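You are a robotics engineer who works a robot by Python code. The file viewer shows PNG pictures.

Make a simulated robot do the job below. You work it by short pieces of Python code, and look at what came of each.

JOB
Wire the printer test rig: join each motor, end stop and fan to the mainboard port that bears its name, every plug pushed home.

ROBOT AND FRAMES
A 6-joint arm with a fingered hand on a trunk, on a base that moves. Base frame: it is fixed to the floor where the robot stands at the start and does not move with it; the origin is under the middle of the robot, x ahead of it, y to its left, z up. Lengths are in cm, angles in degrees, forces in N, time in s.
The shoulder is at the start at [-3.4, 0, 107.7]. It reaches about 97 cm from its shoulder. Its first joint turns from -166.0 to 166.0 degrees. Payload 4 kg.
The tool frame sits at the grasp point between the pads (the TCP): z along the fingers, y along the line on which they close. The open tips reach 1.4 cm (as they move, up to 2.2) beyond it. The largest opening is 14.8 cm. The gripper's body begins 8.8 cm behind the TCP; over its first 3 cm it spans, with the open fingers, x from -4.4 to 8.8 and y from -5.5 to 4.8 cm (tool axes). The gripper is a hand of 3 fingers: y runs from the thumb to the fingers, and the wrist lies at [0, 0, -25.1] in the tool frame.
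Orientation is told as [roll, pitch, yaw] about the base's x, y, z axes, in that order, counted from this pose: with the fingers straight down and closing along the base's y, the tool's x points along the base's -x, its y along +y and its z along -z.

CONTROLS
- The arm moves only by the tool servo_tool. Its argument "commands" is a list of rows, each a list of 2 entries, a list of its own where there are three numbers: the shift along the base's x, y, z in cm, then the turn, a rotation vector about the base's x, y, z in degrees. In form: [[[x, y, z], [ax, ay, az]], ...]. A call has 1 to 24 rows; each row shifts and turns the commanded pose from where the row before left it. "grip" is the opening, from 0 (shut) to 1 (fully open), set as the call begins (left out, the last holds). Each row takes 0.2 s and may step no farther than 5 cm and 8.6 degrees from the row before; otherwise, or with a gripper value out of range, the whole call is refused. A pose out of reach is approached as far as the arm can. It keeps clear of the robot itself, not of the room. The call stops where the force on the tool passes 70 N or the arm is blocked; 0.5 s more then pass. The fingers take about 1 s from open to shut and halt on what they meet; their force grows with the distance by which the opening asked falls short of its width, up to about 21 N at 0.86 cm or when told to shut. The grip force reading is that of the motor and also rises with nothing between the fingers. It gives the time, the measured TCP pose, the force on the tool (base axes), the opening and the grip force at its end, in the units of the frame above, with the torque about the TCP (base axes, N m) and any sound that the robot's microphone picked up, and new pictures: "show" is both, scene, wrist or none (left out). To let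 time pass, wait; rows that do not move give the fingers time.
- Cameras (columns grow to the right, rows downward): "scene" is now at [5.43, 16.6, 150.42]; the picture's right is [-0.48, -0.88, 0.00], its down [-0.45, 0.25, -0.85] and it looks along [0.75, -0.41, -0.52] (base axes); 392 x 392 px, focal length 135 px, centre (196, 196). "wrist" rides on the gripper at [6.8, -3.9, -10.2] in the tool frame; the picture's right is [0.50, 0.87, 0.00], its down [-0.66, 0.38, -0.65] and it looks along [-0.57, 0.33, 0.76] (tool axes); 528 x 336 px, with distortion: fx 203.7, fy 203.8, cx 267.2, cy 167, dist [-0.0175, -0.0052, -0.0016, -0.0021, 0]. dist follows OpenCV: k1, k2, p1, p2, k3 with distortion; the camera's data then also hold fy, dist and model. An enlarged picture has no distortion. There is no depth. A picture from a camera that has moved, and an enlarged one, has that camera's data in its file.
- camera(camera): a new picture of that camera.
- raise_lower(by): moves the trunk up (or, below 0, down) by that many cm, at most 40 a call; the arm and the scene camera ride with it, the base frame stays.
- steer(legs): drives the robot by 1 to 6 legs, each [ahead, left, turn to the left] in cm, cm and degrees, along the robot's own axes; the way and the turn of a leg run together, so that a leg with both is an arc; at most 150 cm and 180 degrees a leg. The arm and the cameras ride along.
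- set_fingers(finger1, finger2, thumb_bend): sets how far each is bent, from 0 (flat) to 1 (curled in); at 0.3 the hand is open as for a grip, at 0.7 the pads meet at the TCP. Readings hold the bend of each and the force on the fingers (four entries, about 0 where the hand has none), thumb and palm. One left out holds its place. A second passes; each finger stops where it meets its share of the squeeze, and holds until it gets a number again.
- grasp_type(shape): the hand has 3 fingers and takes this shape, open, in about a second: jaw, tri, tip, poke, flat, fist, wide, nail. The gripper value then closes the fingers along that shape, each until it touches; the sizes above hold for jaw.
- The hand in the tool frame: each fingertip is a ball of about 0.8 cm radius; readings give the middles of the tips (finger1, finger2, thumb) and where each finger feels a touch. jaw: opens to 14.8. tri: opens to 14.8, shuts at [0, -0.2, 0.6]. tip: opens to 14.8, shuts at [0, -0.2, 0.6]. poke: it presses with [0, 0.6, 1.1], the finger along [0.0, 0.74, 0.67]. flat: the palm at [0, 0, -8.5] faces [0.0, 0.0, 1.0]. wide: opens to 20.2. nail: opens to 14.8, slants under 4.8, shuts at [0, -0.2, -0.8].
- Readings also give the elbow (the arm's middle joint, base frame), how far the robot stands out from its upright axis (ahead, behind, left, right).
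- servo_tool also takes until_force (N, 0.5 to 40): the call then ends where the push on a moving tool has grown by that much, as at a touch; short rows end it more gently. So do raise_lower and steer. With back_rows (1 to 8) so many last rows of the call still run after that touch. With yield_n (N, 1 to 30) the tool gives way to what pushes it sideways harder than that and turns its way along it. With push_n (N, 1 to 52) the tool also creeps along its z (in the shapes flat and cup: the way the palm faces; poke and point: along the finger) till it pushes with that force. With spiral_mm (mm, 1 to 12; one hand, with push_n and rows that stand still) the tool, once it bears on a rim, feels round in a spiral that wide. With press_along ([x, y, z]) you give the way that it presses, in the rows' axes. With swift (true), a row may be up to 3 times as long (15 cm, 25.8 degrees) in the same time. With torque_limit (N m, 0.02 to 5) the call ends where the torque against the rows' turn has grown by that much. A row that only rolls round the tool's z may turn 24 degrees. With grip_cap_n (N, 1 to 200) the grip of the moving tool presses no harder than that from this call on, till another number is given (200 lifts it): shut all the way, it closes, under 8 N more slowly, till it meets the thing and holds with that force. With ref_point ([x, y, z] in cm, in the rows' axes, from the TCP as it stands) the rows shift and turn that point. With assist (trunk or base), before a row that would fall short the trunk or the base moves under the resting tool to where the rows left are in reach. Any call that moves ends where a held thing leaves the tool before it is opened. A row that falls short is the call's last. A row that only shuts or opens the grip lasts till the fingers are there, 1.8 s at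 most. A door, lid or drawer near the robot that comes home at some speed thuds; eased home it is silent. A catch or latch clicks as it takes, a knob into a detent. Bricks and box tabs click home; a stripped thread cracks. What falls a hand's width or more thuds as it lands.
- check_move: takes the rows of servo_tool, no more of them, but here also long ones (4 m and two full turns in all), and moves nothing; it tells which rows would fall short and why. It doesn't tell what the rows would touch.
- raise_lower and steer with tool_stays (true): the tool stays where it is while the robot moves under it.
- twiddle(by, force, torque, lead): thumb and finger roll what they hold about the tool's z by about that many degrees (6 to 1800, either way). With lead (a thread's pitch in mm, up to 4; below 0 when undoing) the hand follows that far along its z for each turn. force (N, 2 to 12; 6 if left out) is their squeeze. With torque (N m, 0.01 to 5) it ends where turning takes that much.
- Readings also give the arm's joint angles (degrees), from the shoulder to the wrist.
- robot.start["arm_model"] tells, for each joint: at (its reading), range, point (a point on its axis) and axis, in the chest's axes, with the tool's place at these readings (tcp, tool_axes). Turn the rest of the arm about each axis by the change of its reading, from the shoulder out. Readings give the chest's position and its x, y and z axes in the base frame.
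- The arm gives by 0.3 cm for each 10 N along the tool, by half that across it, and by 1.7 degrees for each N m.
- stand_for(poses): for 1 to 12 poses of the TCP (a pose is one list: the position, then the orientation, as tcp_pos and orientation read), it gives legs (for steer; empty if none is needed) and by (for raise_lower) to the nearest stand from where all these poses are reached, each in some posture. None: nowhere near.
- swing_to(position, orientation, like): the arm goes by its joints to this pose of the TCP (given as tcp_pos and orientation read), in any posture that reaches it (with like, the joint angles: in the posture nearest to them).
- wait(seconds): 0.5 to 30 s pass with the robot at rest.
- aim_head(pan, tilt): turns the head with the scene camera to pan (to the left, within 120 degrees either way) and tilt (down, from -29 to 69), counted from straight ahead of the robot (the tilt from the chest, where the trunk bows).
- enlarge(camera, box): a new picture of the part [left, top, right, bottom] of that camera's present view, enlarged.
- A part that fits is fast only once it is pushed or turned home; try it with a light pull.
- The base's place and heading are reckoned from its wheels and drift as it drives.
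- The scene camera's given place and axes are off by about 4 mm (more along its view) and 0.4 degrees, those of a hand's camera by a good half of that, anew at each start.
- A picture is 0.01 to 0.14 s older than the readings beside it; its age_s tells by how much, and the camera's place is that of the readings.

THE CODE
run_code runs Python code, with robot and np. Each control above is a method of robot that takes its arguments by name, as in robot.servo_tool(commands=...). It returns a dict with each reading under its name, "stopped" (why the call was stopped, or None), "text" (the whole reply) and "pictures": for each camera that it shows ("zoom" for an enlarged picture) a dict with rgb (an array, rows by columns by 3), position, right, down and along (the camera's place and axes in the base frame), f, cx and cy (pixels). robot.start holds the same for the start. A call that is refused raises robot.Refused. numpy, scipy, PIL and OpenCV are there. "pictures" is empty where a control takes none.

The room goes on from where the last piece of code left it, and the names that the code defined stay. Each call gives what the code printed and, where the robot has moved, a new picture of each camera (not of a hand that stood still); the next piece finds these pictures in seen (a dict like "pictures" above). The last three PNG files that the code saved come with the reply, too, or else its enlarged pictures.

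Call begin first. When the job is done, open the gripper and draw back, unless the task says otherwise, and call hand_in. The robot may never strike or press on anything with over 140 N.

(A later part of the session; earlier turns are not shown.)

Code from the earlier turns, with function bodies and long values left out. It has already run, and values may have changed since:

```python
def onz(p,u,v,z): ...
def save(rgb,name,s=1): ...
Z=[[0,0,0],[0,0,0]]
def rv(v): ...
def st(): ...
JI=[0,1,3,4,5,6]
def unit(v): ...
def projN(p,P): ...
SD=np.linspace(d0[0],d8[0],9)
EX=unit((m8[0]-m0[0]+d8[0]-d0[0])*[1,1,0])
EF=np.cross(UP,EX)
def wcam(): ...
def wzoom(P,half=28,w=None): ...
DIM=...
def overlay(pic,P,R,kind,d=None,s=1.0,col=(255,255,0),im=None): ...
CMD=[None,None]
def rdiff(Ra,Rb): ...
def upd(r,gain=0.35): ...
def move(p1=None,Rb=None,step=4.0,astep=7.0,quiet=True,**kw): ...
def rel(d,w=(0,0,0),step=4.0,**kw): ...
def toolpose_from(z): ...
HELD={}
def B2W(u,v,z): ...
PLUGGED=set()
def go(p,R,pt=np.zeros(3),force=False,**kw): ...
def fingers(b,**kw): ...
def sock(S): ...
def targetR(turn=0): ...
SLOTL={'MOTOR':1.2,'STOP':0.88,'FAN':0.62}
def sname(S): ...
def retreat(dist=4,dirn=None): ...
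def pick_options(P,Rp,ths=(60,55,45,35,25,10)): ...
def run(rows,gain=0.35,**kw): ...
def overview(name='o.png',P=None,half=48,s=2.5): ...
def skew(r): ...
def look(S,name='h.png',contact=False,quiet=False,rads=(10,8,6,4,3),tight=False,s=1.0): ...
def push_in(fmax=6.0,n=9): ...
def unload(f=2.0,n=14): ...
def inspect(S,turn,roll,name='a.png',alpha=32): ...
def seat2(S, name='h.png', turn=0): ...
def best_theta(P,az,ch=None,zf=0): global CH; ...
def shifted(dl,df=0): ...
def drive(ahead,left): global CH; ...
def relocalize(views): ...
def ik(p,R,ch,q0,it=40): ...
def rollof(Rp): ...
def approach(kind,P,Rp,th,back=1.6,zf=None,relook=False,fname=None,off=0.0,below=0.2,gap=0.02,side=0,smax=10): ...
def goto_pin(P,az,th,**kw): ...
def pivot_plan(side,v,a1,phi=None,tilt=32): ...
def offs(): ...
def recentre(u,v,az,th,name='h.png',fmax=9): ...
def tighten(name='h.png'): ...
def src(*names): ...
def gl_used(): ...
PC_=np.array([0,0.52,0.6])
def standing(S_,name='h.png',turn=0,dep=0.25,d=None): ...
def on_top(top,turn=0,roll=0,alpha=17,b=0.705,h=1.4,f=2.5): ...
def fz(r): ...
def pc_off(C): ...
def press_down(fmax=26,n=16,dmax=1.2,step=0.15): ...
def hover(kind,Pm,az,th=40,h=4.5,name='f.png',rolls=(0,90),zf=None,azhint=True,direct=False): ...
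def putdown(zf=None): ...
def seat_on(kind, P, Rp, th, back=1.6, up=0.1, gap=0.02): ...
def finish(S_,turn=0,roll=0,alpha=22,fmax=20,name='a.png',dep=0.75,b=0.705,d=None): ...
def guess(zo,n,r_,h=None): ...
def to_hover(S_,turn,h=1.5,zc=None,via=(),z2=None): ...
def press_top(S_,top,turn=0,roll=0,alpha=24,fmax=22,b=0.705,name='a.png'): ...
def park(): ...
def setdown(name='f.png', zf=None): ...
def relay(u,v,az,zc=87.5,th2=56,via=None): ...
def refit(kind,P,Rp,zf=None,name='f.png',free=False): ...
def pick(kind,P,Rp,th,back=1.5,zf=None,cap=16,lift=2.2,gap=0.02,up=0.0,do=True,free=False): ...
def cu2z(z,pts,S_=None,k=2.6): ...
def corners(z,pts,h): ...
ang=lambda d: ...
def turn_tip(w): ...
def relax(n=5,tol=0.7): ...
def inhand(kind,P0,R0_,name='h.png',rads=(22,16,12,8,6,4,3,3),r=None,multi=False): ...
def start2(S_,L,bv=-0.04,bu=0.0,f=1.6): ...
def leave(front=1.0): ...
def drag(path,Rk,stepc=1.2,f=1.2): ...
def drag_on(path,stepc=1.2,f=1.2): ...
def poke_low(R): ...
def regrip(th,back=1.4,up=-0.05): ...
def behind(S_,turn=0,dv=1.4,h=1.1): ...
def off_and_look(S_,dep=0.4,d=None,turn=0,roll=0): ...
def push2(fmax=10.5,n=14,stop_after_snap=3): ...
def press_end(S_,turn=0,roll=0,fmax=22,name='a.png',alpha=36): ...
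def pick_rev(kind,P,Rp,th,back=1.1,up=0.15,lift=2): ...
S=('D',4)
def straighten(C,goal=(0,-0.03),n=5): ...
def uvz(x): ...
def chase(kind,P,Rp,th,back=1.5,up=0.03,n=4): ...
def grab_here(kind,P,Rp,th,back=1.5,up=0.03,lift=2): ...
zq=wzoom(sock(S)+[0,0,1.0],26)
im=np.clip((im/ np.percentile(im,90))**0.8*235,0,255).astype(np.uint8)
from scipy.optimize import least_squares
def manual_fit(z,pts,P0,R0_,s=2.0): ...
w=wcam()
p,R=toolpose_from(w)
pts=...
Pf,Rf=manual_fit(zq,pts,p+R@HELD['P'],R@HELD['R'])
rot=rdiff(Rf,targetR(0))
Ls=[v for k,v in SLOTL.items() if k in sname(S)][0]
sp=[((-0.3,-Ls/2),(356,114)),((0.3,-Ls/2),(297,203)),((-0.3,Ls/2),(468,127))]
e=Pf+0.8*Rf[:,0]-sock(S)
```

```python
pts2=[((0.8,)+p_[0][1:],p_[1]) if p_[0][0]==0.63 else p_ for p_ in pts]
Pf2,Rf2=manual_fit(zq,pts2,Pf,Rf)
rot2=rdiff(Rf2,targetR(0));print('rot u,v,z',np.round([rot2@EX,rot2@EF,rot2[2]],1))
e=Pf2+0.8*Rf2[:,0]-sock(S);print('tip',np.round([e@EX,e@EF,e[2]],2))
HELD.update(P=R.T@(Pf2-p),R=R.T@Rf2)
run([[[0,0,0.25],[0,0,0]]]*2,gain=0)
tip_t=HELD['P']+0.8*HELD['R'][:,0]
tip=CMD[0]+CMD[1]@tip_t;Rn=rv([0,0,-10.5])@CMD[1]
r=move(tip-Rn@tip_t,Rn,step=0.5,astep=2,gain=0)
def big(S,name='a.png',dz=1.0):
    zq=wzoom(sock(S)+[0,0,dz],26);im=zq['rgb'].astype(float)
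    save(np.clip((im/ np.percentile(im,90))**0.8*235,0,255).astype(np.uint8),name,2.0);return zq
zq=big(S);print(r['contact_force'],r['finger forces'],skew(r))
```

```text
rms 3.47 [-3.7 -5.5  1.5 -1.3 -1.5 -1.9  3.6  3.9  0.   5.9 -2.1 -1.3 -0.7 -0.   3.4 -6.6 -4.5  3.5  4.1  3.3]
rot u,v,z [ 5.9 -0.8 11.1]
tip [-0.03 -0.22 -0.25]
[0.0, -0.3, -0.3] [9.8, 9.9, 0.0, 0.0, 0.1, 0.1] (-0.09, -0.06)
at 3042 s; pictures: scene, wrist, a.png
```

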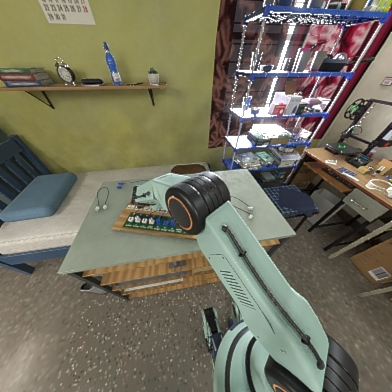

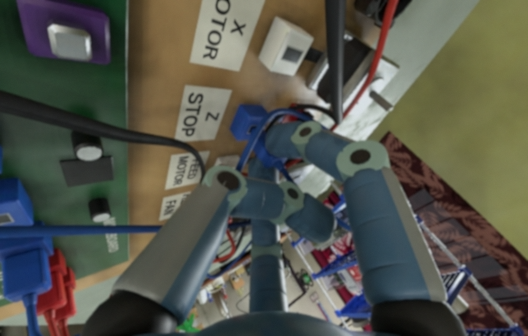

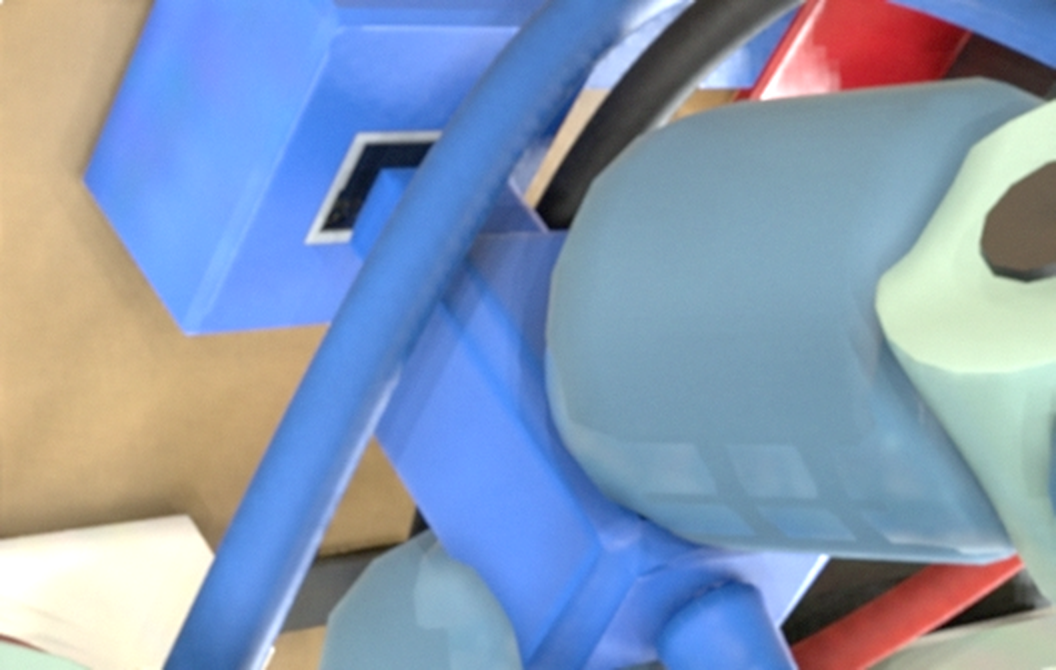

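```python
run([[[0,0,-0.1],[0,0,0]],Z],gain=0);push_in(1.6,7);zq=big(S)
```

```text
push [(87.74, 0.7), (87.74, 1.7)] F uv [ 0.7 -0.6] skew (-0.09, -0.06) [9.5, 10.2]
at 3044 s; pictures: scene, wrist, a.png
```

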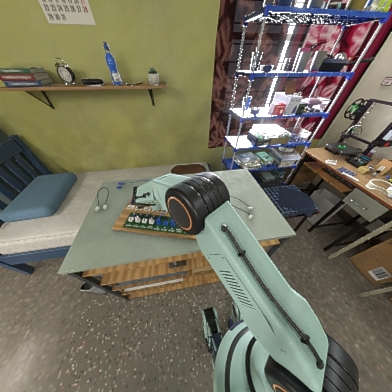

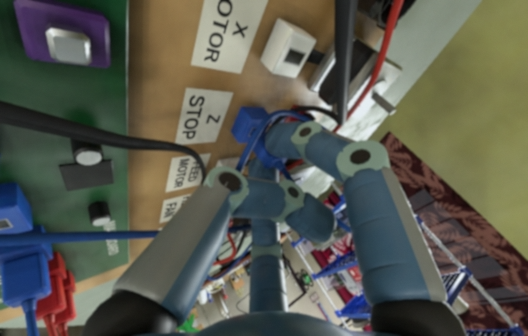

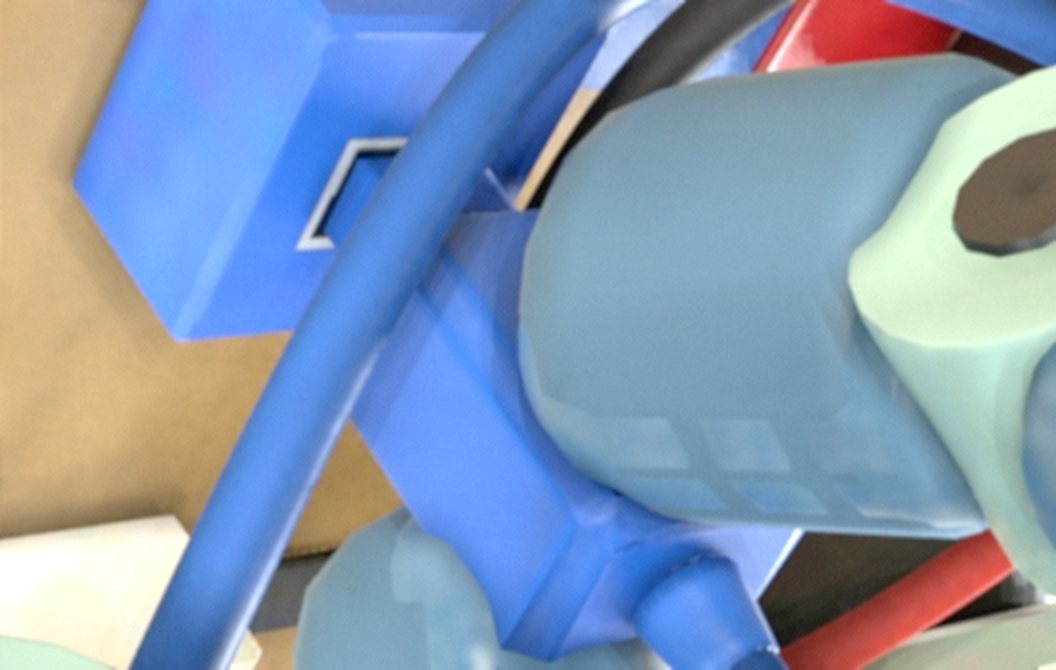

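```python
sn=push2(5.5,6,2);zq=big(S)
```

```text
push [(87.65, 2.1, -0.4), (87.47, 3.7, -0.1), (87.43, 4.3, -0.2), (87.39, 5.6, -0.5)] F uv [ 0.1 -0.5] skew (-0.19, -0.02) [10.3, 10.7] no snap
at 3049 s; pictures: scene, wrist, a.png
```

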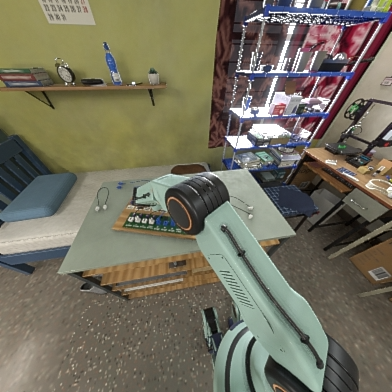

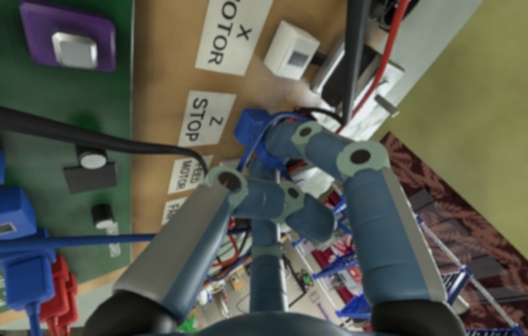

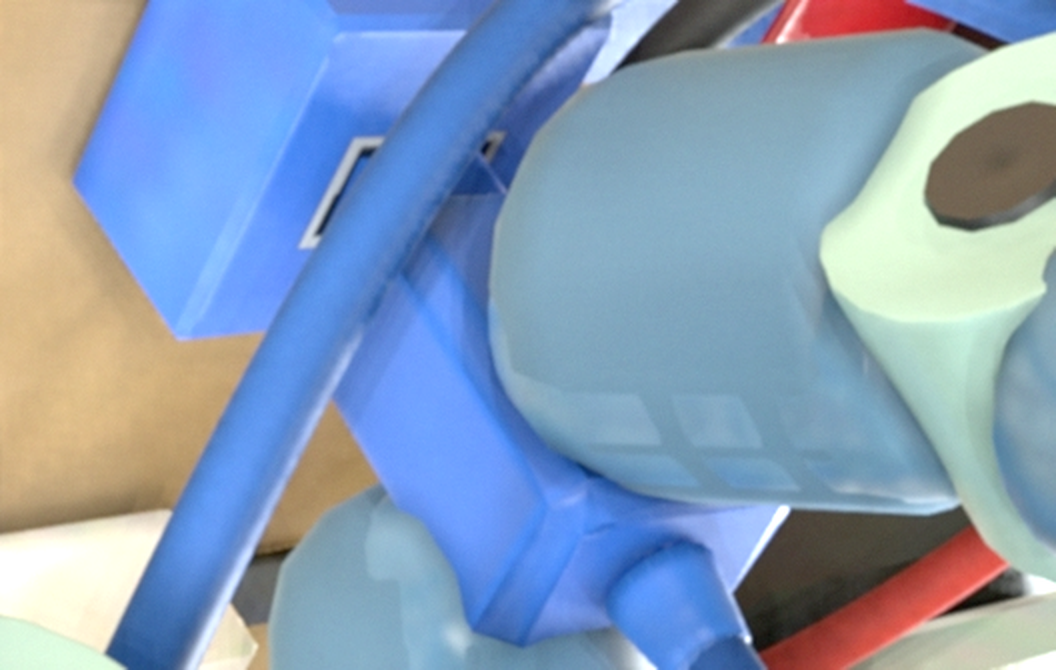

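```python
sn=push2(10.5,10,2);zq=big(S)
```

```text
[ heard: snap ]
push [(87.48, 6.0, -1.1), (87.46, 6.2, -1.0), (87.39, 7.0, -1.1), (87.35, 7.8, -1.2), (87.2, 8.0, -0.9), (87.12, 8.8, -1.3), (87.08, 9.6, -1.6), (86.87, 7.3, -1.4), (86.83, 7.0, -1.5), (86.8, 9.2, -1.1)] F uv [ 1.  -1.1] skew (-0.09, -0.06) [10.5, 11.7] snap
at 3061 s; pictures: scene, wrist, a.png
```

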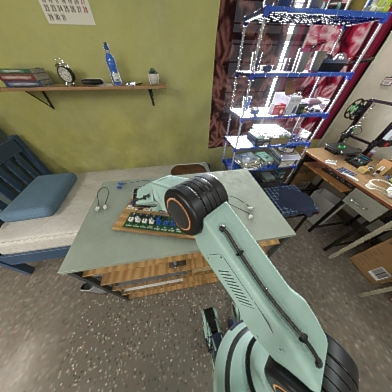

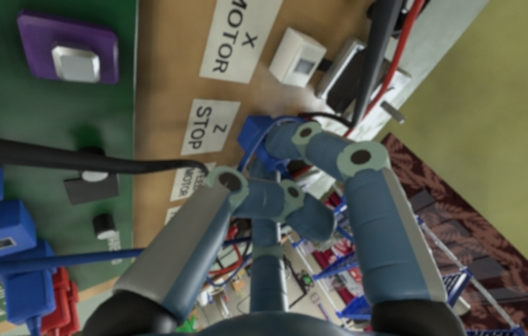

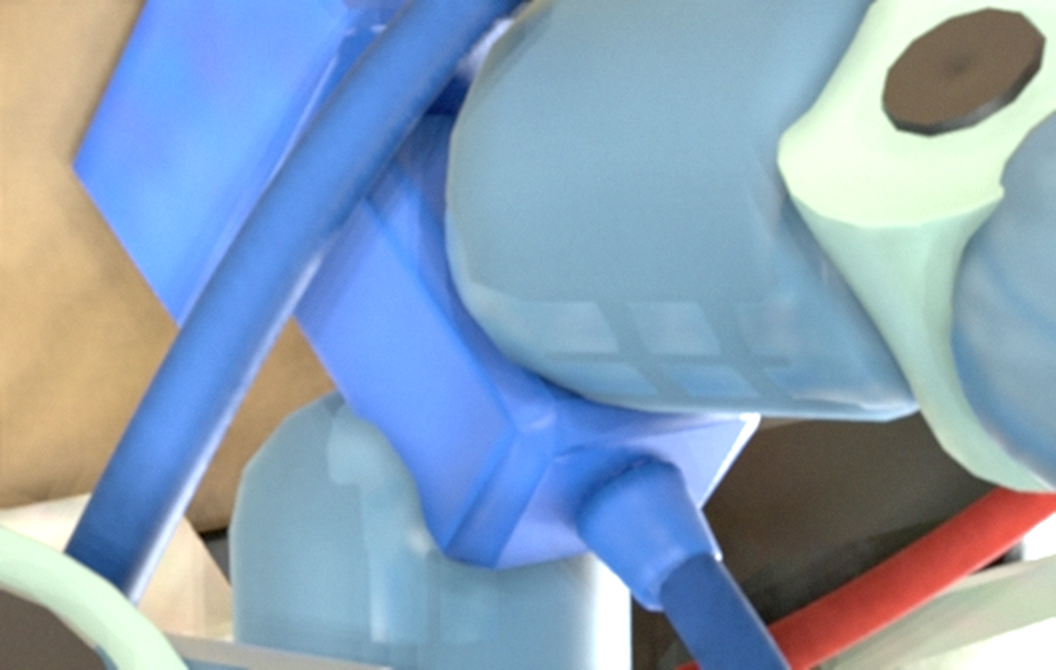

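```python
finish(S,alpha=22,fmax=18,d=np.array([-0.22,0.2,0]))
```

```text
hand-based minus vision-based top [0.17 0.  ]
Traceback (most recent call last):
  File "code333", line 1, in <module>
    finish(S,alpha=22,fmax=18,d=np.array([-0.22,0.2,0]))
    ~~~~~~^^^^^^^^^^^^^^^^^^^^^^^^^^^^^^^^^^^^^^^^^^^^^^
  File "code182", line 6, in finish
    go(np.r_[a[:2],top[2]+1.4]-CMD[1]@PC_,CMD[1],PC_,step=0.5,force=True,until_force=3)
    ~~^^^^^^^^^^^^^^^^^^^^^^^^^^^^^^^^^^^^^^^^^^^^^^^^^^^^^^^^^^^^^^^^^^^^^^^^^^^^^^^^^
  File "code33", line 34, in go
    W=line(CMD[0],CMD[1],np.array(p,float),R,pt);v=vet(W)
                                                   ~~~^^^
  File "code33", line 27, in vet
    q=Q(LAST[0]) if q is None else q;mm=99;cl=99;jump=0;ct=99
      ~^^^^^^^^^
TypeError: 'numpy.ndarray' object is not callable
at 3066 s; pictures: scene, wrist
```

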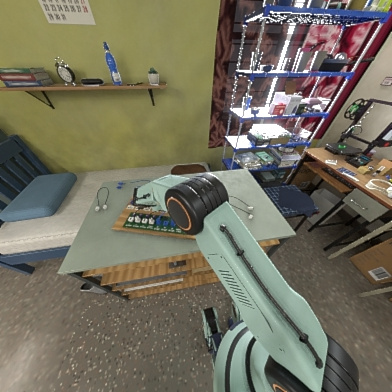

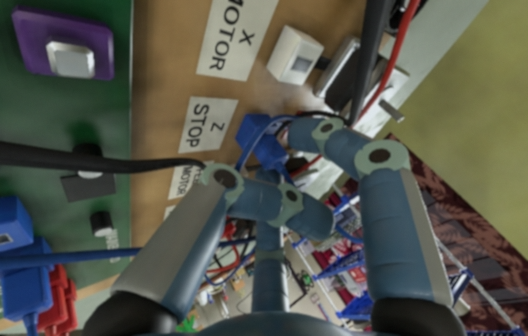

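```python
import linecache,re
def all_defs():
    D={}
    for i in range(0,400):
        for ln in linecache.getlines('code%d'%i):
            m=re.match(r'def (\w+)\(',ln) or re.match(r'(\w+)\s*=\s*lambda',ln)
            if m:D[m.group(1)]=(i,ln.rstrip())
    return D
D_=all_defs();print(len(D_))
for n_,(i_,ln_) in D_.items():
    if not callable(globals().get(n_)):print(n_,i_,ln_)
print(sorted(D_))
save(wcam()['rgb'],'a.png',1.5)
```

```text
191
Q 10 def Q(r): return np.array(r['joint angles'])[JI]
['B2W', 'Q', 'R2o', 'W2B', 'align', 'all_defs', 'ang', 'any_fit', 'approach', 'azof', 'ba', 'behind', 'best_theta', 'bestzoom', 'big', 'board_pts', 'boxes', 'brief', 'camR', 'chase', 'chest', 'chk', 'clearance', 'close_on', 'closeup', 'contour_samples', 'cord3d', 'cord_catch', 'corners', 'correct', 'cu2z', 'down', 'drag', 'drag_on', 'drive', 'edge_search', 'enter', 'feat', 'find_plug', 'finger_segs', 'fingers', 'finish', 'fit_plug', 'fit_slots', 'fix', 'fk', 'fk_c', 'flatR', 'flat_prior', 'floor_prior', 'follow', 'free_fit', 'fstat', 'fz', 'gl_used', 'go', 'goto_pin', 'goy', 'grab', 'grab_here', 'grid_img', 'guess', 'handR', 'hand_spheres', 'hd', 'held_alpha', 'hover', 'hover_find', 'ik', 'ik_all', 'ikq', 'inhand', 'inhand_global', 'insR', 'ins_options', 'ins_pose', 'inspect', 'jmove', 'joint', 'joint2', 'lay', 'leave', 'line', 'look', 'look_pose', 'make_occl', 'manual_fit', 'margin', 'move', 'nudge', 'o2R', 'off_and_look', 'offs', 'on_top', 'onz', 'ov2w', 'overlay', 'overview', 'park', 'pc_off', 'pick', 'pick_options', 'pick_rev', 'pin_pt', 'pincer', 'pinchR', 'pivot', 'pivot_plan', 'plugR_tool', 'plug_verts', 'poke_low', 'pose', 'pose_for', 'press', 'press_down', 'press_end', 'press_top', 'proj', 'projN', 'push2', 'push_in', 'push_steps', 'pushlog', 'putdown', 'ray', 'rdiff',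 'readjust', 'recentre', 'rect', 'refit', 'regrip', 'rel', 'relax', 'relay', 'release', 'relocalize', 'retreat', 'rod', 'rollof', 'rows_to', 'run', 'rv', 'save', 'seat', 'seat2', 'seat_on', 'seg_mask', 'set_board', 'setdown', 'settle', 'shifted', 'skew', 'skind', 'slot_detect', 'slot_init', 'slot_samples', 'sname', 'snap', 'sock', 'sock_hull', 'squeeze', 'src', 'st', 'standing', 'start', 'start2', 'straighten', 'szoom', 'take', 'targetR', 'tighten', 'tilt_press', 'to_hover', 'toolpose_from', 'topview', 'totool', 'tri', 'trunk', 'turn_tip', 'two_view', 'unit', 'unload', 'upd', 'uvz', 'vet', 'view', 'wcam', 'with_lines', 'wzoom', 'yaw_path', 'zoom_at']
at 3066 s; pictures: a.png
```

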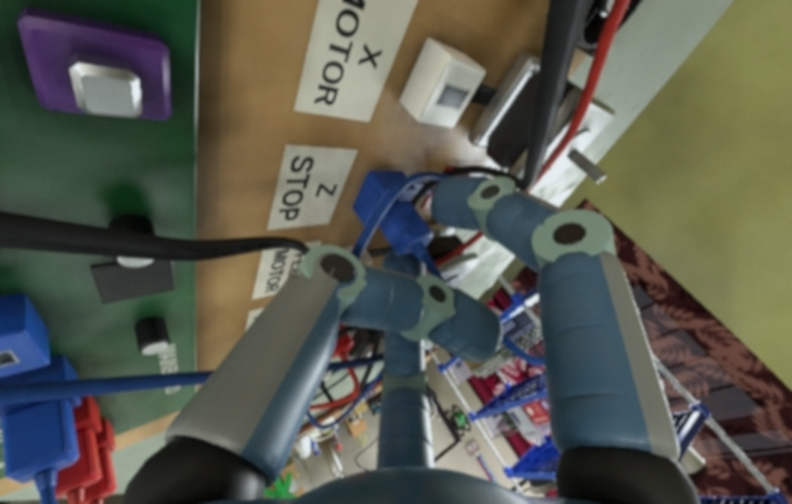

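```python
def Q(r): return np.array(r['joint angles'])[JI]
def finish_rest(S_,d,turn=0,roll=0,alpha=22,fmax=20,name='a.png',dep=0.75,b=0.705):
    top=sock(S_)+d*[1,1,0]+[0,0,2.22+0.8-dep]
    PLUGGED.add(S_)
    a=CMD[0]+CMD[1]@PC_
    go(np.r_[a[:2],top[2]+1.4]-CMD[1]@PC_,CMD[1],PC_,step=0.5,force=True,until_force=3)
    r=on_top(top,turn,roll,alpha,b=b)
    save(wzoom(top-[0,0,0.9],36)['rgb'],'b.png')
    r=press_down(fmax,dmax=1.0);print(pc_off(top))
    unload(3.0);r=fingers(0.61);CMD[0]=None;upd(r)
    rel([0,0,0.8],step=0.3)
    inspect(S_,turn,roll,name,alpha=min(40,alpha+14))
finish_rest(S,np.array([-0.17,0.2,0]),alpha=22,fmax=18)
```

```text
[[0.79, 0.51, 0.71], [-0.85, 0.38, 0.57]] [0.1, 0.0]
touch True PC-top [-0.13  0.17  1.36] [0.5, 0.3, 1.2] [[0.79, 0.51, 0.71], [-0.77, 0.46, 0.54]] [0.0, 0.1]
[(0.04, 2.0), (0.14, 3.0), (0.27, 4.0), (0.42, 3.7), (0.65, 3.6), (0.82, 3.9), (0.77, 5.7), (0.92, 7.7), (0.84, 11.4), (0.95, 14.6), (0.83, 18.4)] Fuv [-1.3  0.2] [[0.68, 0.44, 0.72], [-0.81, 0.52, 0.76]] [9.1, 9.2]
[-0.11 -0.17  0.54]
at 3096 s; pictures: scene, wrist, b.png, a.png
```

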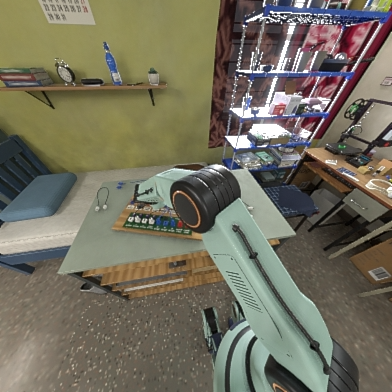

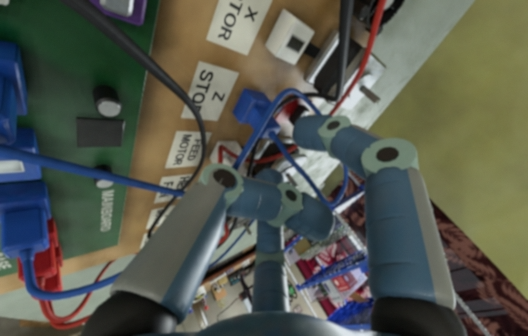

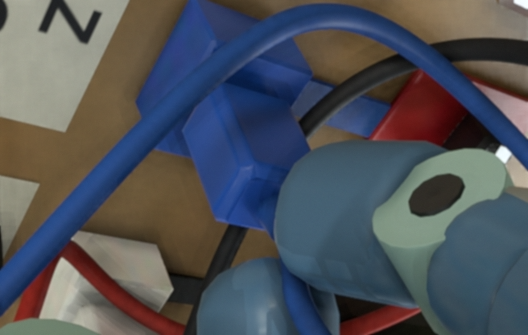

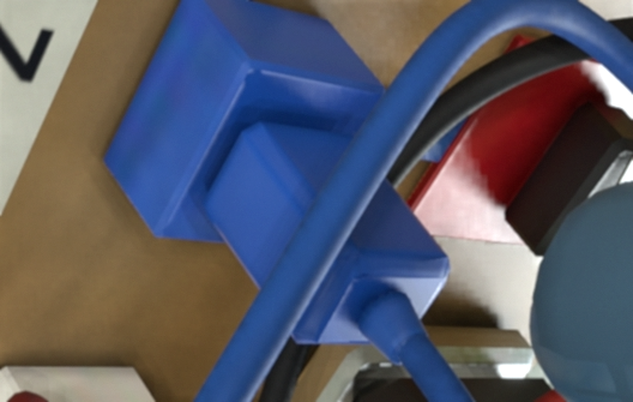

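```python
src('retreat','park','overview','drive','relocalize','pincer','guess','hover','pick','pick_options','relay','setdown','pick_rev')
fingers(0.57);th_=unit(-CMD[1][:,1]*[1,1,0]);r=retreat(4,unit(-CMD[1][:,2]+0.5*th_));print(r['stopped'],r['contact_force'],r['finger forces'])
save(wcam()['rgb'],'a.png',1.5)
```

```text
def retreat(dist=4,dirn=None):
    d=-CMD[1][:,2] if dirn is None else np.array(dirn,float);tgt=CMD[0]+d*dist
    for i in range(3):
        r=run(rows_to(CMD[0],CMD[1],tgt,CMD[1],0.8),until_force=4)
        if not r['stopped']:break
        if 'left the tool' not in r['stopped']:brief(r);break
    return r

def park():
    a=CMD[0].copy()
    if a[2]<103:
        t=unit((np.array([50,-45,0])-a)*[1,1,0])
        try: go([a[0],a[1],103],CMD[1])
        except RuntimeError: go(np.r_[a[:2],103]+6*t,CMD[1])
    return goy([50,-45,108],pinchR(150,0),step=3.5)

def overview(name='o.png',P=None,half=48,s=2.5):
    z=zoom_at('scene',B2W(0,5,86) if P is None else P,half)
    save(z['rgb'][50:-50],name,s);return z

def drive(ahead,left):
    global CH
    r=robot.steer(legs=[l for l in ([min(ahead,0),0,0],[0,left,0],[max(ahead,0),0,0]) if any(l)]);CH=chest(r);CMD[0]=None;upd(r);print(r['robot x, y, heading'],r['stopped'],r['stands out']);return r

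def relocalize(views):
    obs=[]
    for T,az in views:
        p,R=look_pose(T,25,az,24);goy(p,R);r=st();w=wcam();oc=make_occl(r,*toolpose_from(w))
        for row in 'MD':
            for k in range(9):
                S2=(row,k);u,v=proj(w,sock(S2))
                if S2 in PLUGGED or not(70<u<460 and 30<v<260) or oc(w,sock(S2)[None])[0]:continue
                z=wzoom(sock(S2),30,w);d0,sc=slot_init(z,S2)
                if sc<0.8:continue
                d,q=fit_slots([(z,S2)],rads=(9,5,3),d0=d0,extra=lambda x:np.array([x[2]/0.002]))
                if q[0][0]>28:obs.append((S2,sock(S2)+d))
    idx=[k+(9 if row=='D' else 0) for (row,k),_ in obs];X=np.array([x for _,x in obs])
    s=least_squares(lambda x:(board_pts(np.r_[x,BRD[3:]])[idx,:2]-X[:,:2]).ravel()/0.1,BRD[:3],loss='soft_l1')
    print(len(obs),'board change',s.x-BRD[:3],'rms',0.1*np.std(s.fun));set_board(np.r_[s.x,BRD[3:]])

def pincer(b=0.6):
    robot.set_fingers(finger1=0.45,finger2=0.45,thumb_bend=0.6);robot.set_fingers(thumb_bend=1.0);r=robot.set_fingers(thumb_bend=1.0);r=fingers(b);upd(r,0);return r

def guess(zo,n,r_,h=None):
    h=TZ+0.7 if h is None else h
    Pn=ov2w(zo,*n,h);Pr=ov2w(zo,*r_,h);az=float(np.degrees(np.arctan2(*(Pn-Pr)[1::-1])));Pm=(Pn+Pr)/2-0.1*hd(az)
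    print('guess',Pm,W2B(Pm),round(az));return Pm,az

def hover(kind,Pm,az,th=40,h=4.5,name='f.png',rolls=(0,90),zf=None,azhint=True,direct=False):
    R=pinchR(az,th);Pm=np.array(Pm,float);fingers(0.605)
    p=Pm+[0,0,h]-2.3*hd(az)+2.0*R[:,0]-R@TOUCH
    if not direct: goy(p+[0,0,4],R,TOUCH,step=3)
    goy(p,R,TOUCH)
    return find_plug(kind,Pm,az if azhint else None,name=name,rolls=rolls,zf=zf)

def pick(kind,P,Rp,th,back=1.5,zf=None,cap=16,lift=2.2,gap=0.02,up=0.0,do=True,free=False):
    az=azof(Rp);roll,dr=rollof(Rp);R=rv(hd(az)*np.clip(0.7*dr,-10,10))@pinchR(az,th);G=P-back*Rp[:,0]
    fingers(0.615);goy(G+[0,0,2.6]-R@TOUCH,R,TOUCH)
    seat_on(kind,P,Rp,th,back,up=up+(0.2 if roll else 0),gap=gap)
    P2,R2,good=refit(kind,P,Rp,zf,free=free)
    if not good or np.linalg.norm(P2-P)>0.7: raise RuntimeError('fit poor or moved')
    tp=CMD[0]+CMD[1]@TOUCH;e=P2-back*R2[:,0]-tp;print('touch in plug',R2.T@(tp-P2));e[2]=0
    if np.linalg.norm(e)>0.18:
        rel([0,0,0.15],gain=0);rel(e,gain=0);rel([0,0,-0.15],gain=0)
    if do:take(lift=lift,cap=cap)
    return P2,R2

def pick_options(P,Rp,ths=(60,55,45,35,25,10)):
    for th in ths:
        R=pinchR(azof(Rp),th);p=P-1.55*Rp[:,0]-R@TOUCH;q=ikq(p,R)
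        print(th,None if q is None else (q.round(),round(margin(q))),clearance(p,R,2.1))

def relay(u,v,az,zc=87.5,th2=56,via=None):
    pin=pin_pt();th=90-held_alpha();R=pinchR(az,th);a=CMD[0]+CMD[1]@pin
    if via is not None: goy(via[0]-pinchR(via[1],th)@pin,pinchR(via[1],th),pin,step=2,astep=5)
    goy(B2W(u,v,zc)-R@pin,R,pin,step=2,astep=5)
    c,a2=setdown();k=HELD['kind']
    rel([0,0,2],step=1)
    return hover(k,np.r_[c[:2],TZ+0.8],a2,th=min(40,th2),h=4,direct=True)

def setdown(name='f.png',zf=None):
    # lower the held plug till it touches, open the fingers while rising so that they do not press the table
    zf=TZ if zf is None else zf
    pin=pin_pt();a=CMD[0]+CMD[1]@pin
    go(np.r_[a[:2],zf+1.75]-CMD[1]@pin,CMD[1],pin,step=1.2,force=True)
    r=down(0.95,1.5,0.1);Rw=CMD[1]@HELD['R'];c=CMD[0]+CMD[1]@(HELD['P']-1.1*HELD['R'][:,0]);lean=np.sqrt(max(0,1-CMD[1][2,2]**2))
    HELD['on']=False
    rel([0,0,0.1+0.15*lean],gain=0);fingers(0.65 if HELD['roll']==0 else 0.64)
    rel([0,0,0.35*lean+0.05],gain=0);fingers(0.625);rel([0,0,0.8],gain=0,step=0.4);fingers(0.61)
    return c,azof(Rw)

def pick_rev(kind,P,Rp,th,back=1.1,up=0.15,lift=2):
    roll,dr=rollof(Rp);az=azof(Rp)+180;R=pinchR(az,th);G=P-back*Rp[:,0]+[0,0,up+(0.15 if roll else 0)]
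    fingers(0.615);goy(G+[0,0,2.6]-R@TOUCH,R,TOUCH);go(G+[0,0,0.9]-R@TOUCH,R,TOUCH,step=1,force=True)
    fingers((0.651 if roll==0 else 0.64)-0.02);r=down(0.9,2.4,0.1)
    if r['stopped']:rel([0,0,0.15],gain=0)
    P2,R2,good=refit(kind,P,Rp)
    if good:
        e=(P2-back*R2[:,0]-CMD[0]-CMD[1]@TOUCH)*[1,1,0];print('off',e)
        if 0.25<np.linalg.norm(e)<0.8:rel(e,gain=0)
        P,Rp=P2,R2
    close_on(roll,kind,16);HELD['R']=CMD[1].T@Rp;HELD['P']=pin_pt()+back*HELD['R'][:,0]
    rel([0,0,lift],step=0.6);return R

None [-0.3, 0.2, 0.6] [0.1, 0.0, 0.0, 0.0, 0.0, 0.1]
at 3099 s; pictures: scene, wrist, a.png
```

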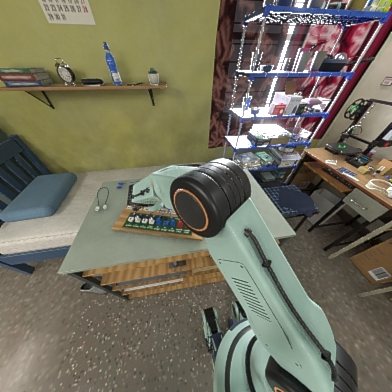

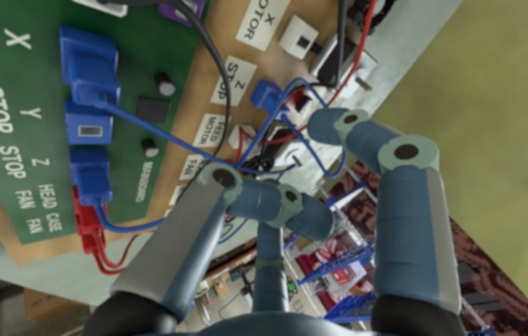

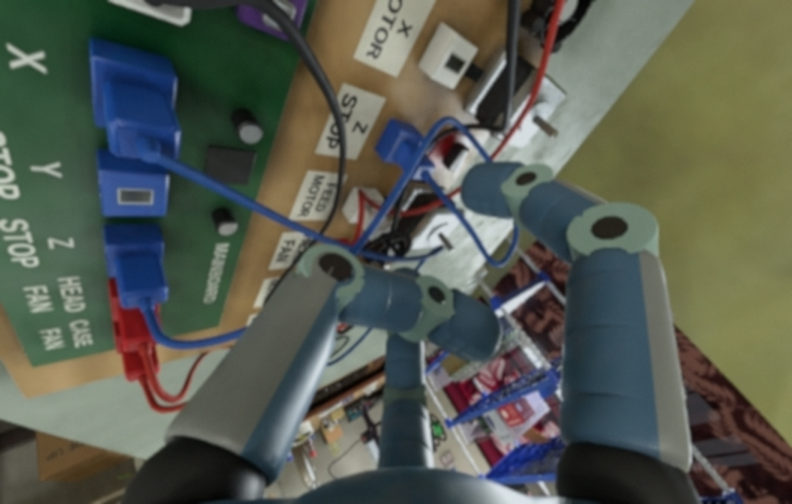

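```python
r=retreat(6,unit(-CMD[1][:,2]));print(r['stopped'],r['contact_force'])
park()
zo=overview('a.png',B2W(0,8,86),40)
zl=overview('b.png',np.array([92,22,82.]),40)
```

```text
None [-0.7, 0.0, 0.0]
at 3106 s; pictures: scene, wrist, a.png, b.png
```

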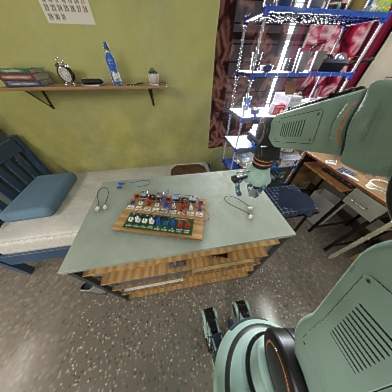

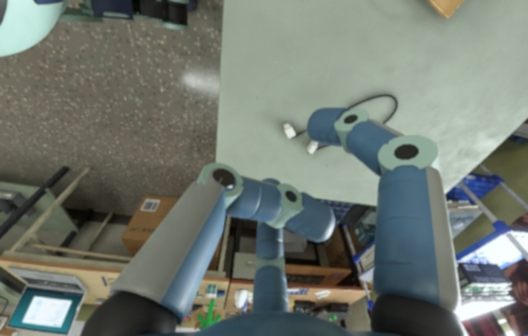

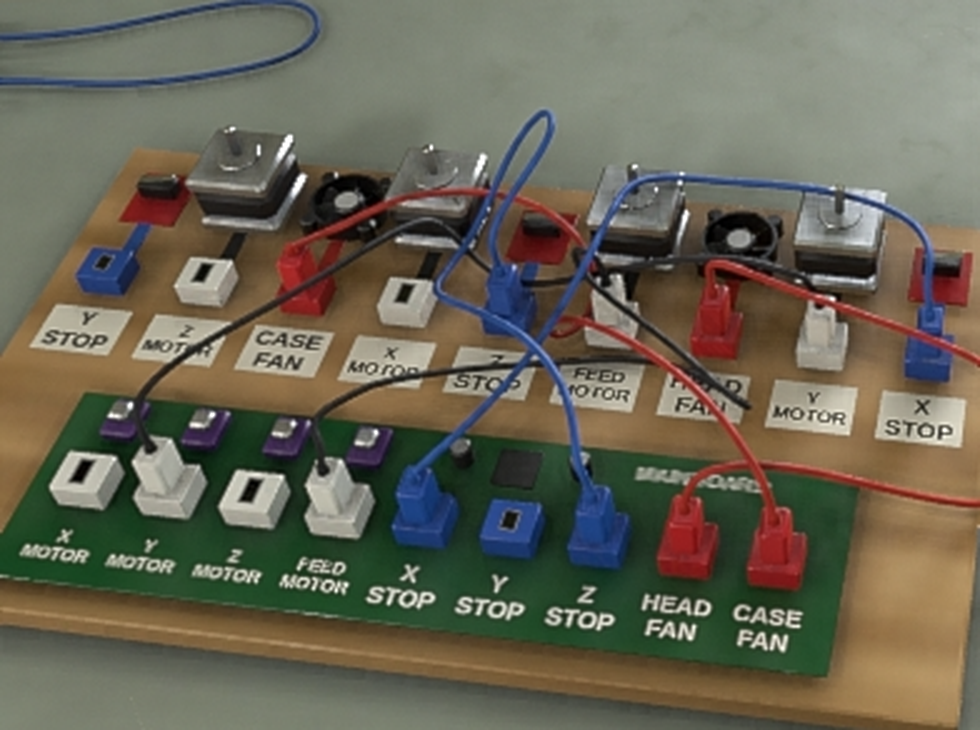

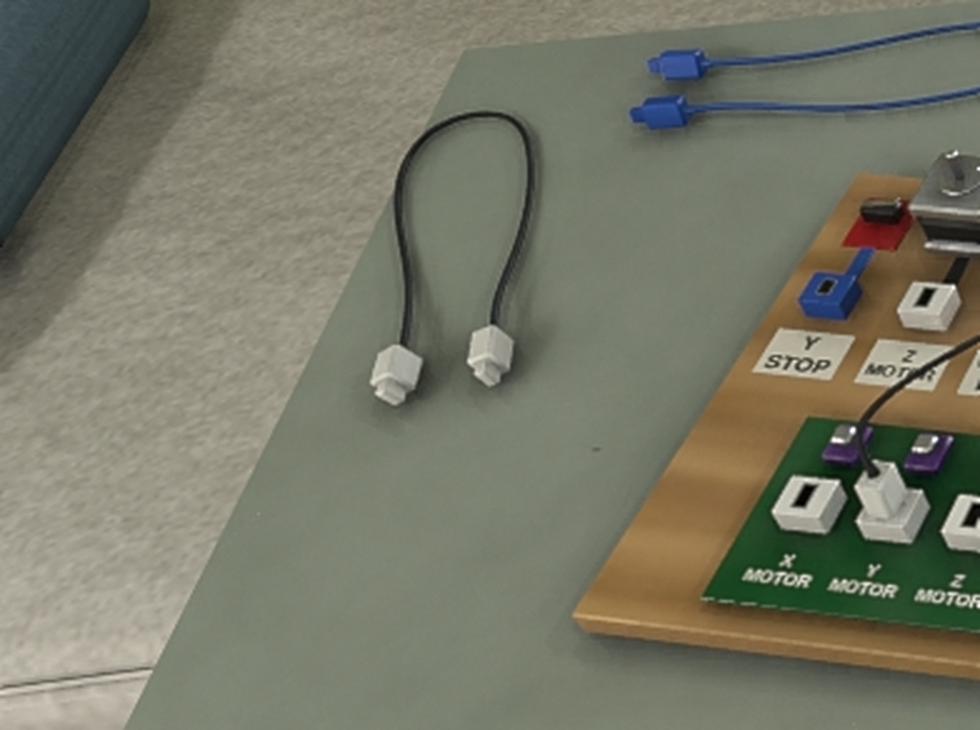

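```python
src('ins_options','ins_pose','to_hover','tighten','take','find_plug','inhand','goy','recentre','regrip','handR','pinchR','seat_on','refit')
print(PLUGGED)
zo=overview('a.png',np.array([64,-56,82.]),30)
```

```text
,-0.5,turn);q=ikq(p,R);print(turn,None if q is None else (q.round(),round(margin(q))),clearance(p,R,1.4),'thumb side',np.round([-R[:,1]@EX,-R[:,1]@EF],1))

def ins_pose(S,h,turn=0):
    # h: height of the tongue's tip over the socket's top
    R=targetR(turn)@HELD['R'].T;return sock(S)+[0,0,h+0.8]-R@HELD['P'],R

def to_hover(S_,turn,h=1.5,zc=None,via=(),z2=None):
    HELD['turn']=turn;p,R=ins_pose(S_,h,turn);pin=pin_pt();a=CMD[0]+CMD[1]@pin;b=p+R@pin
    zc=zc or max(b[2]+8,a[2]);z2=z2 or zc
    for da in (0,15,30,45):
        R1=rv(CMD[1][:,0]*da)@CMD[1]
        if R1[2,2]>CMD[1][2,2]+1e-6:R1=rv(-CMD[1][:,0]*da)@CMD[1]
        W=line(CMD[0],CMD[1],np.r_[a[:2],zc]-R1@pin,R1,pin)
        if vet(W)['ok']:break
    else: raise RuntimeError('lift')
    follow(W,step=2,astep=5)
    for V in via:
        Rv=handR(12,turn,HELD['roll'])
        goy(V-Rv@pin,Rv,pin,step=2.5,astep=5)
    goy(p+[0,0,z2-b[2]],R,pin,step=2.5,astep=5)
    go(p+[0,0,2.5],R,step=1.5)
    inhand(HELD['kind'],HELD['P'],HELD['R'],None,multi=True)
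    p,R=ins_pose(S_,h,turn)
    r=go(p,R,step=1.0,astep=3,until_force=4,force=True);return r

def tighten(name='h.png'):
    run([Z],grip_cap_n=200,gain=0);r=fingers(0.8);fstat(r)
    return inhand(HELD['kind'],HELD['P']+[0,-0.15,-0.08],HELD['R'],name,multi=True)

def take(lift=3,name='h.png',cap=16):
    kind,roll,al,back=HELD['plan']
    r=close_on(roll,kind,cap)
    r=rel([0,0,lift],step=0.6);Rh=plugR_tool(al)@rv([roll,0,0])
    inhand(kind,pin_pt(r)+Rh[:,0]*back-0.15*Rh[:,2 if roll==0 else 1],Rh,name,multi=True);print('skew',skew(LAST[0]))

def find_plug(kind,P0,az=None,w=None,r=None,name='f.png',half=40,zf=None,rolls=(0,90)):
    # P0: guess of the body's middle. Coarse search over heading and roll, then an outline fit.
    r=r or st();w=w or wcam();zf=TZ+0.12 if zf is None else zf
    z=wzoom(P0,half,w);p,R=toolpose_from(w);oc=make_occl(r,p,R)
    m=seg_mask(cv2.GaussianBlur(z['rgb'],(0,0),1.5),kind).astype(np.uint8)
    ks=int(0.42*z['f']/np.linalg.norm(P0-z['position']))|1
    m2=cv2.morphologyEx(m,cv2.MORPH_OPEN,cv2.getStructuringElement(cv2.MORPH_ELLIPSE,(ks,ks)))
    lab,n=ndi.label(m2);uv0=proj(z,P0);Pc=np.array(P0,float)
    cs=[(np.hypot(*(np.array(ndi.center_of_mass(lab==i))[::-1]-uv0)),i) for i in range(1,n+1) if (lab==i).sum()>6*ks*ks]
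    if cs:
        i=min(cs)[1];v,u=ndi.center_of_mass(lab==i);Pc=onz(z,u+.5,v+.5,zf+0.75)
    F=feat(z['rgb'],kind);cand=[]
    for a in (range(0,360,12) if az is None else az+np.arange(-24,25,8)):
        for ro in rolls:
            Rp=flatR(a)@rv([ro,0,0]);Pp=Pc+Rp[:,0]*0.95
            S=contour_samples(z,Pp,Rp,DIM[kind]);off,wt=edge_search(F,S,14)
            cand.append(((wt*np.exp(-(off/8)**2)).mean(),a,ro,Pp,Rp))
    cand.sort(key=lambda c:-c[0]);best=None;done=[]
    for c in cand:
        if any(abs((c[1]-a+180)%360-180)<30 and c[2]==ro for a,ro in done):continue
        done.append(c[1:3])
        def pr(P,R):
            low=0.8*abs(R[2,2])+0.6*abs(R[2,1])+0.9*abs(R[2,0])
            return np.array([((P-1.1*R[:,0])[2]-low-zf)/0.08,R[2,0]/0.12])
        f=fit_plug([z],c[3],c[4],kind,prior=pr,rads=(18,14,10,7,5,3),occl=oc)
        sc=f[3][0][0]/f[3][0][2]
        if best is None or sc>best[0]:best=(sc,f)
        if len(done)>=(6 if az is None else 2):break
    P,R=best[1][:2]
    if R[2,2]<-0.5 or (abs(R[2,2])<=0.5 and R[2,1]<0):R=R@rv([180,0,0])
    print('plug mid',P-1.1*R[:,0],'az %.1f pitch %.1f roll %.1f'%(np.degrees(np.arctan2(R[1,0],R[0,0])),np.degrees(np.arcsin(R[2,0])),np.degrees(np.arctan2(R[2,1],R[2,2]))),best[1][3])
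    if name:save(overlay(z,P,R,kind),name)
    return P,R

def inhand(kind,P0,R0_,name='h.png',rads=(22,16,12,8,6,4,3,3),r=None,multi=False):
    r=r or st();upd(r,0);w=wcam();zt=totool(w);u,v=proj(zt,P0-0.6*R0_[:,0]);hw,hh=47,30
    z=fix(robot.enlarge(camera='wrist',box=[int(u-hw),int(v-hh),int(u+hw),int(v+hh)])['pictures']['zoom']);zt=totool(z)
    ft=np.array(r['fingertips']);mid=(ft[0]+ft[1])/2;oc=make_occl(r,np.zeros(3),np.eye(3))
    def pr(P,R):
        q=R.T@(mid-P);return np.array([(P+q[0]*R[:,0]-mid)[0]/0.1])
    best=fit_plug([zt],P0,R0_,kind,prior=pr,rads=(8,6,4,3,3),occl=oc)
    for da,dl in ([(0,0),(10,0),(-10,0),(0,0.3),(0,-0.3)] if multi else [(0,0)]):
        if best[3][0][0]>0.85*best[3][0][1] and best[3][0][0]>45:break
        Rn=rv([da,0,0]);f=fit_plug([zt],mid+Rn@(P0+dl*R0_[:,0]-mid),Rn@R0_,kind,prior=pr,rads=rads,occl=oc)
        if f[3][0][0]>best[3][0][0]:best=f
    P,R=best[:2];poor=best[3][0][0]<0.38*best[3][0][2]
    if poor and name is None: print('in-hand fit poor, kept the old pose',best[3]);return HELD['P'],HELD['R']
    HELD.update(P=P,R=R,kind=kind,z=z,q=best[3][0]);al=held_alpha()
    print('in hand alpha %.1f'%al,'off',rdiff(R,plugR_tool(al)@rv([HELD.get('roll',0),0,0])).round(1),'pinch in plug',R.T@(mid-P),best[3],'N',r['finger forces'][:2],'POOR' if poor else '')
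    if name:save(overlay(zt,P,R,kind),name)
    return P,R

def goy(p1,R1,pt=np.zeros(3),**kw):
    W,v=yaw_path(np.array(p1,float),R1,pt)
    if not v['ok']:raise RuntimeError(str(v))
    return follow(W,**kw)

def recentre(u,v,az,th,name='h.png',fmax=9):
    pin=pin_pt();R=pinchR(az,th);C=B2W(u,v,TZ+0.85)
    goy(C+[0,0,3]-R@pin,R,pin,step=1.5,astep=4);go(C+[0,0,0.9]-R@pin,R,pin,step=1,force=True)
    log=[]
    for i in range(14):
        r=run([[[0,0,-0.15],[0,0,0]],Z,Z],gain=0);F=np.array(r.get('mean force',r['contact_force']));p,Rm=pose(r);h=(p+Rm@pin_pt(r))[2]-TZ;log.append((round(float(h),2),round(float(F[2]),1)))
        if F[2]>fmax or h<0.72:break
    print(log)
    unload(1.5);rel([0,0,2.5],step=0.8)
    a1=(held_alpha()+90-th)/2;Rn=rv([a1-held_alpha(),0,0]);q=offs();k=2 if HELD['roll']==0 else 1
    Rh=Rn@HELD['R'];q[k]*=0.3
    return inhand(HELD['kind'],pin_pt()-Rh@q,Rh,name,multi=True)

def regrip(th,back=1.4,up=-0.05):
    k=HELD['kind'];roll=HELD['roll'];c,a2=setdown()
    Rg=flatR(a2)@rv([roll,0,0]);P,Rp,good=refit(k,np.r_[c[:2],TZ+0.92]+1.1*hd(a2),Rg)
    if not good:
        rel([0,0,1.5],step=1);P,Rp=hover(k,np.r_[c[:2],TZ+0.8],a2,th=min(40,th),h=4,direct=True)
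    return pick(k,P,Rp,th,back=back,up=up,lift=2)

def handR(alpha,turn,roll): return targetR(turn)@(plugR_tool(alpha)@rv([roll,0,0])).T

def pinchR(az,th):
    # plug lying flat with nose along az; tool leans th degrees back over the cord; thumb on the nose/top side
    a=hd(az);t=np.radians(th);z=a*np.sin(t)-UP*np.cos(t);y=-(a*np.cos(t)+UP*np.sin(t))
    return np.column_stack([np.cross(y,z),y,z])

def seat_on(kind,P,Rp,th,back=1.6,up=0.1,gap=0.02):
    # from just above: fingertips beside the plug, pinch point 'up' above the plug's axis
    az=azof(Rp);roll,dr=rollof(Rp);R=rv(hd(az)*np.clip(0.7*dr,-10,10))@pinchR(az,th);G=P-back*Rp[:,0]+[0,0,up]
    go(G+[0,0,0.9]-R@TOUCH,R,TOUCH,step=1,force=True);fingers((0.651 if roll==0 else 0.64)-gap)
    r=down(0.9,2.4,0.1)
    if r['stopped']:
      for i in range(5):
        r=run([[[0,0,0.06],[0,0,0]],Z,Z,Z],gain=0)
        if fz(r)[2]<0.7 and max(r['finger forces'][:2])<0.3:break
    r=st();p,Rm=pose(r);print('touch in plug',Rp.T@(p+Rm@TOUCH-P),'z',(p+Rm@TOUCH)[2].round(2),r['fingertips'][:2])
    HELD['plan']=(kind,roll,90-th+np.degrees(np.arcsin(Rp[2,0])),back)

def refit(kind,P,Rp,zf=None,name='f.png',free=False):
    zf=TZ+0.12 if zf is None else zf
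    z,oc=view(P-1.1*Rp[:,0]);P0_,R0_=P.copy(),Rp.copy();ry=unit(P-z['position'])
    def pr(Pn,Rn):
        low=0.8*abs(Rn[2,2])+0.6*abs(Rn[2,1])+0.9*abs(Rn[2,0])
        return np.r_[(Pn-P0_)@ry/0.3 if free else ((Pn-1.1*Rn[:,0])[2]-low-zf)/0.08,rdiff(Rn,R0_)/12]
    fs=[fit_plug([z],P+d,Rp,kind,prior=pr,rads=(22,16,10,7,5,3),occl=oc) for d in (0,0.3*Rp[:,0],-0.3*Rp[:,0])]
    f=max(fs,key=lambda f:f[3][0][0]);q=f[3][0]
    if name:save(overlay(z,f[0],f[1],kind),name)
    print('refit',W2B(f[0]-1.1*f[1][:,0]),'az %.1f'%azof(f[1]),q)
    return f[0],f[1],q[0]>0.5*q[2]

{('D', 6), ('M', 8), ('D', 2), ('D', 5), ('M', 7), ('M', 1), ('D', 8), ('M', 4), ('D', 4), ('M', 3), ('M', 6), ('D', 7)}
at 3106 s; pictures: a.png
```

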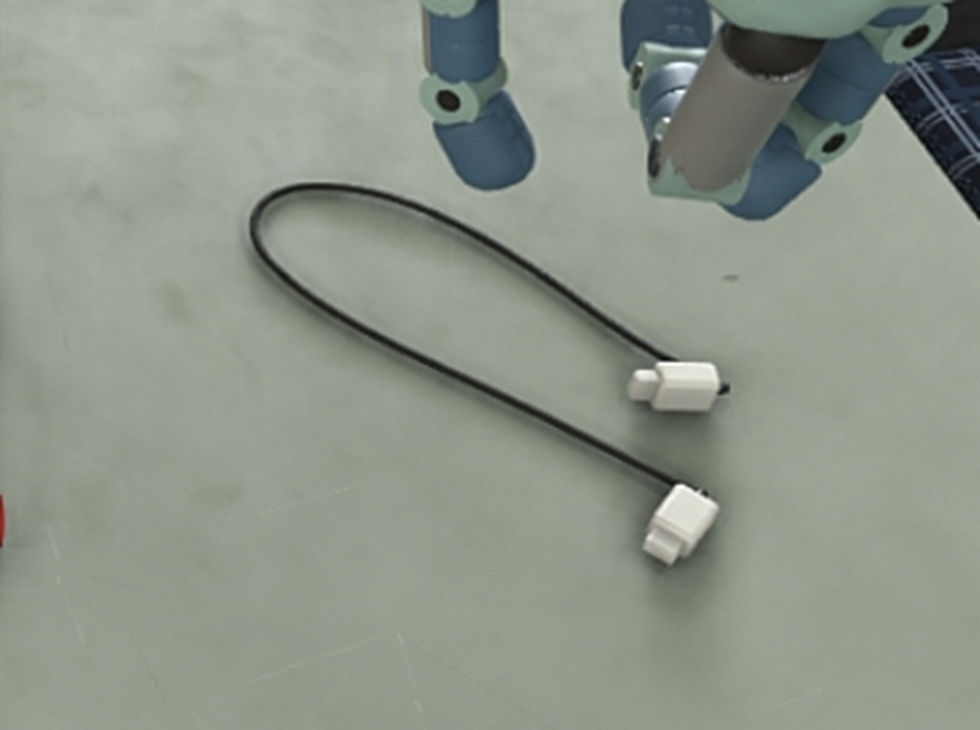

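```python
Pm,az=guess(zo,(655,555),(700,495))
Pp,Rp=hover('w',Pm,az,th=25,h=4.5)
pick_options(Pp,Rp)
```

```text
guess [ 55.08 -57.86  82.85] [49.69 12.45 82.85] 118
plug mid [ 54.35 -58.02  83.22] az 132.2 pitch -1.3 roll -16.0 [(9.0, 23, 54)]
60 None (22.14, 0.53)
55 None (22.11, 0.72)
45 (array([ 26.,  66.,  37.,  13., 112.,  10.]), 3) (21.94, 1.09)
35 (array([26., 55., 56., 11., 95.,  9.]), 20) (21.61, 1.43)
25 (array([25., 46., 70., 10., 79.,  8.]), 36) (21.1, 1.73)
10 (array([24., 36., 88.,  8., 57.,  9.]), 58) (19.97, 2.08)
at 3110 s; pictures: scene, wrist, f.png
```

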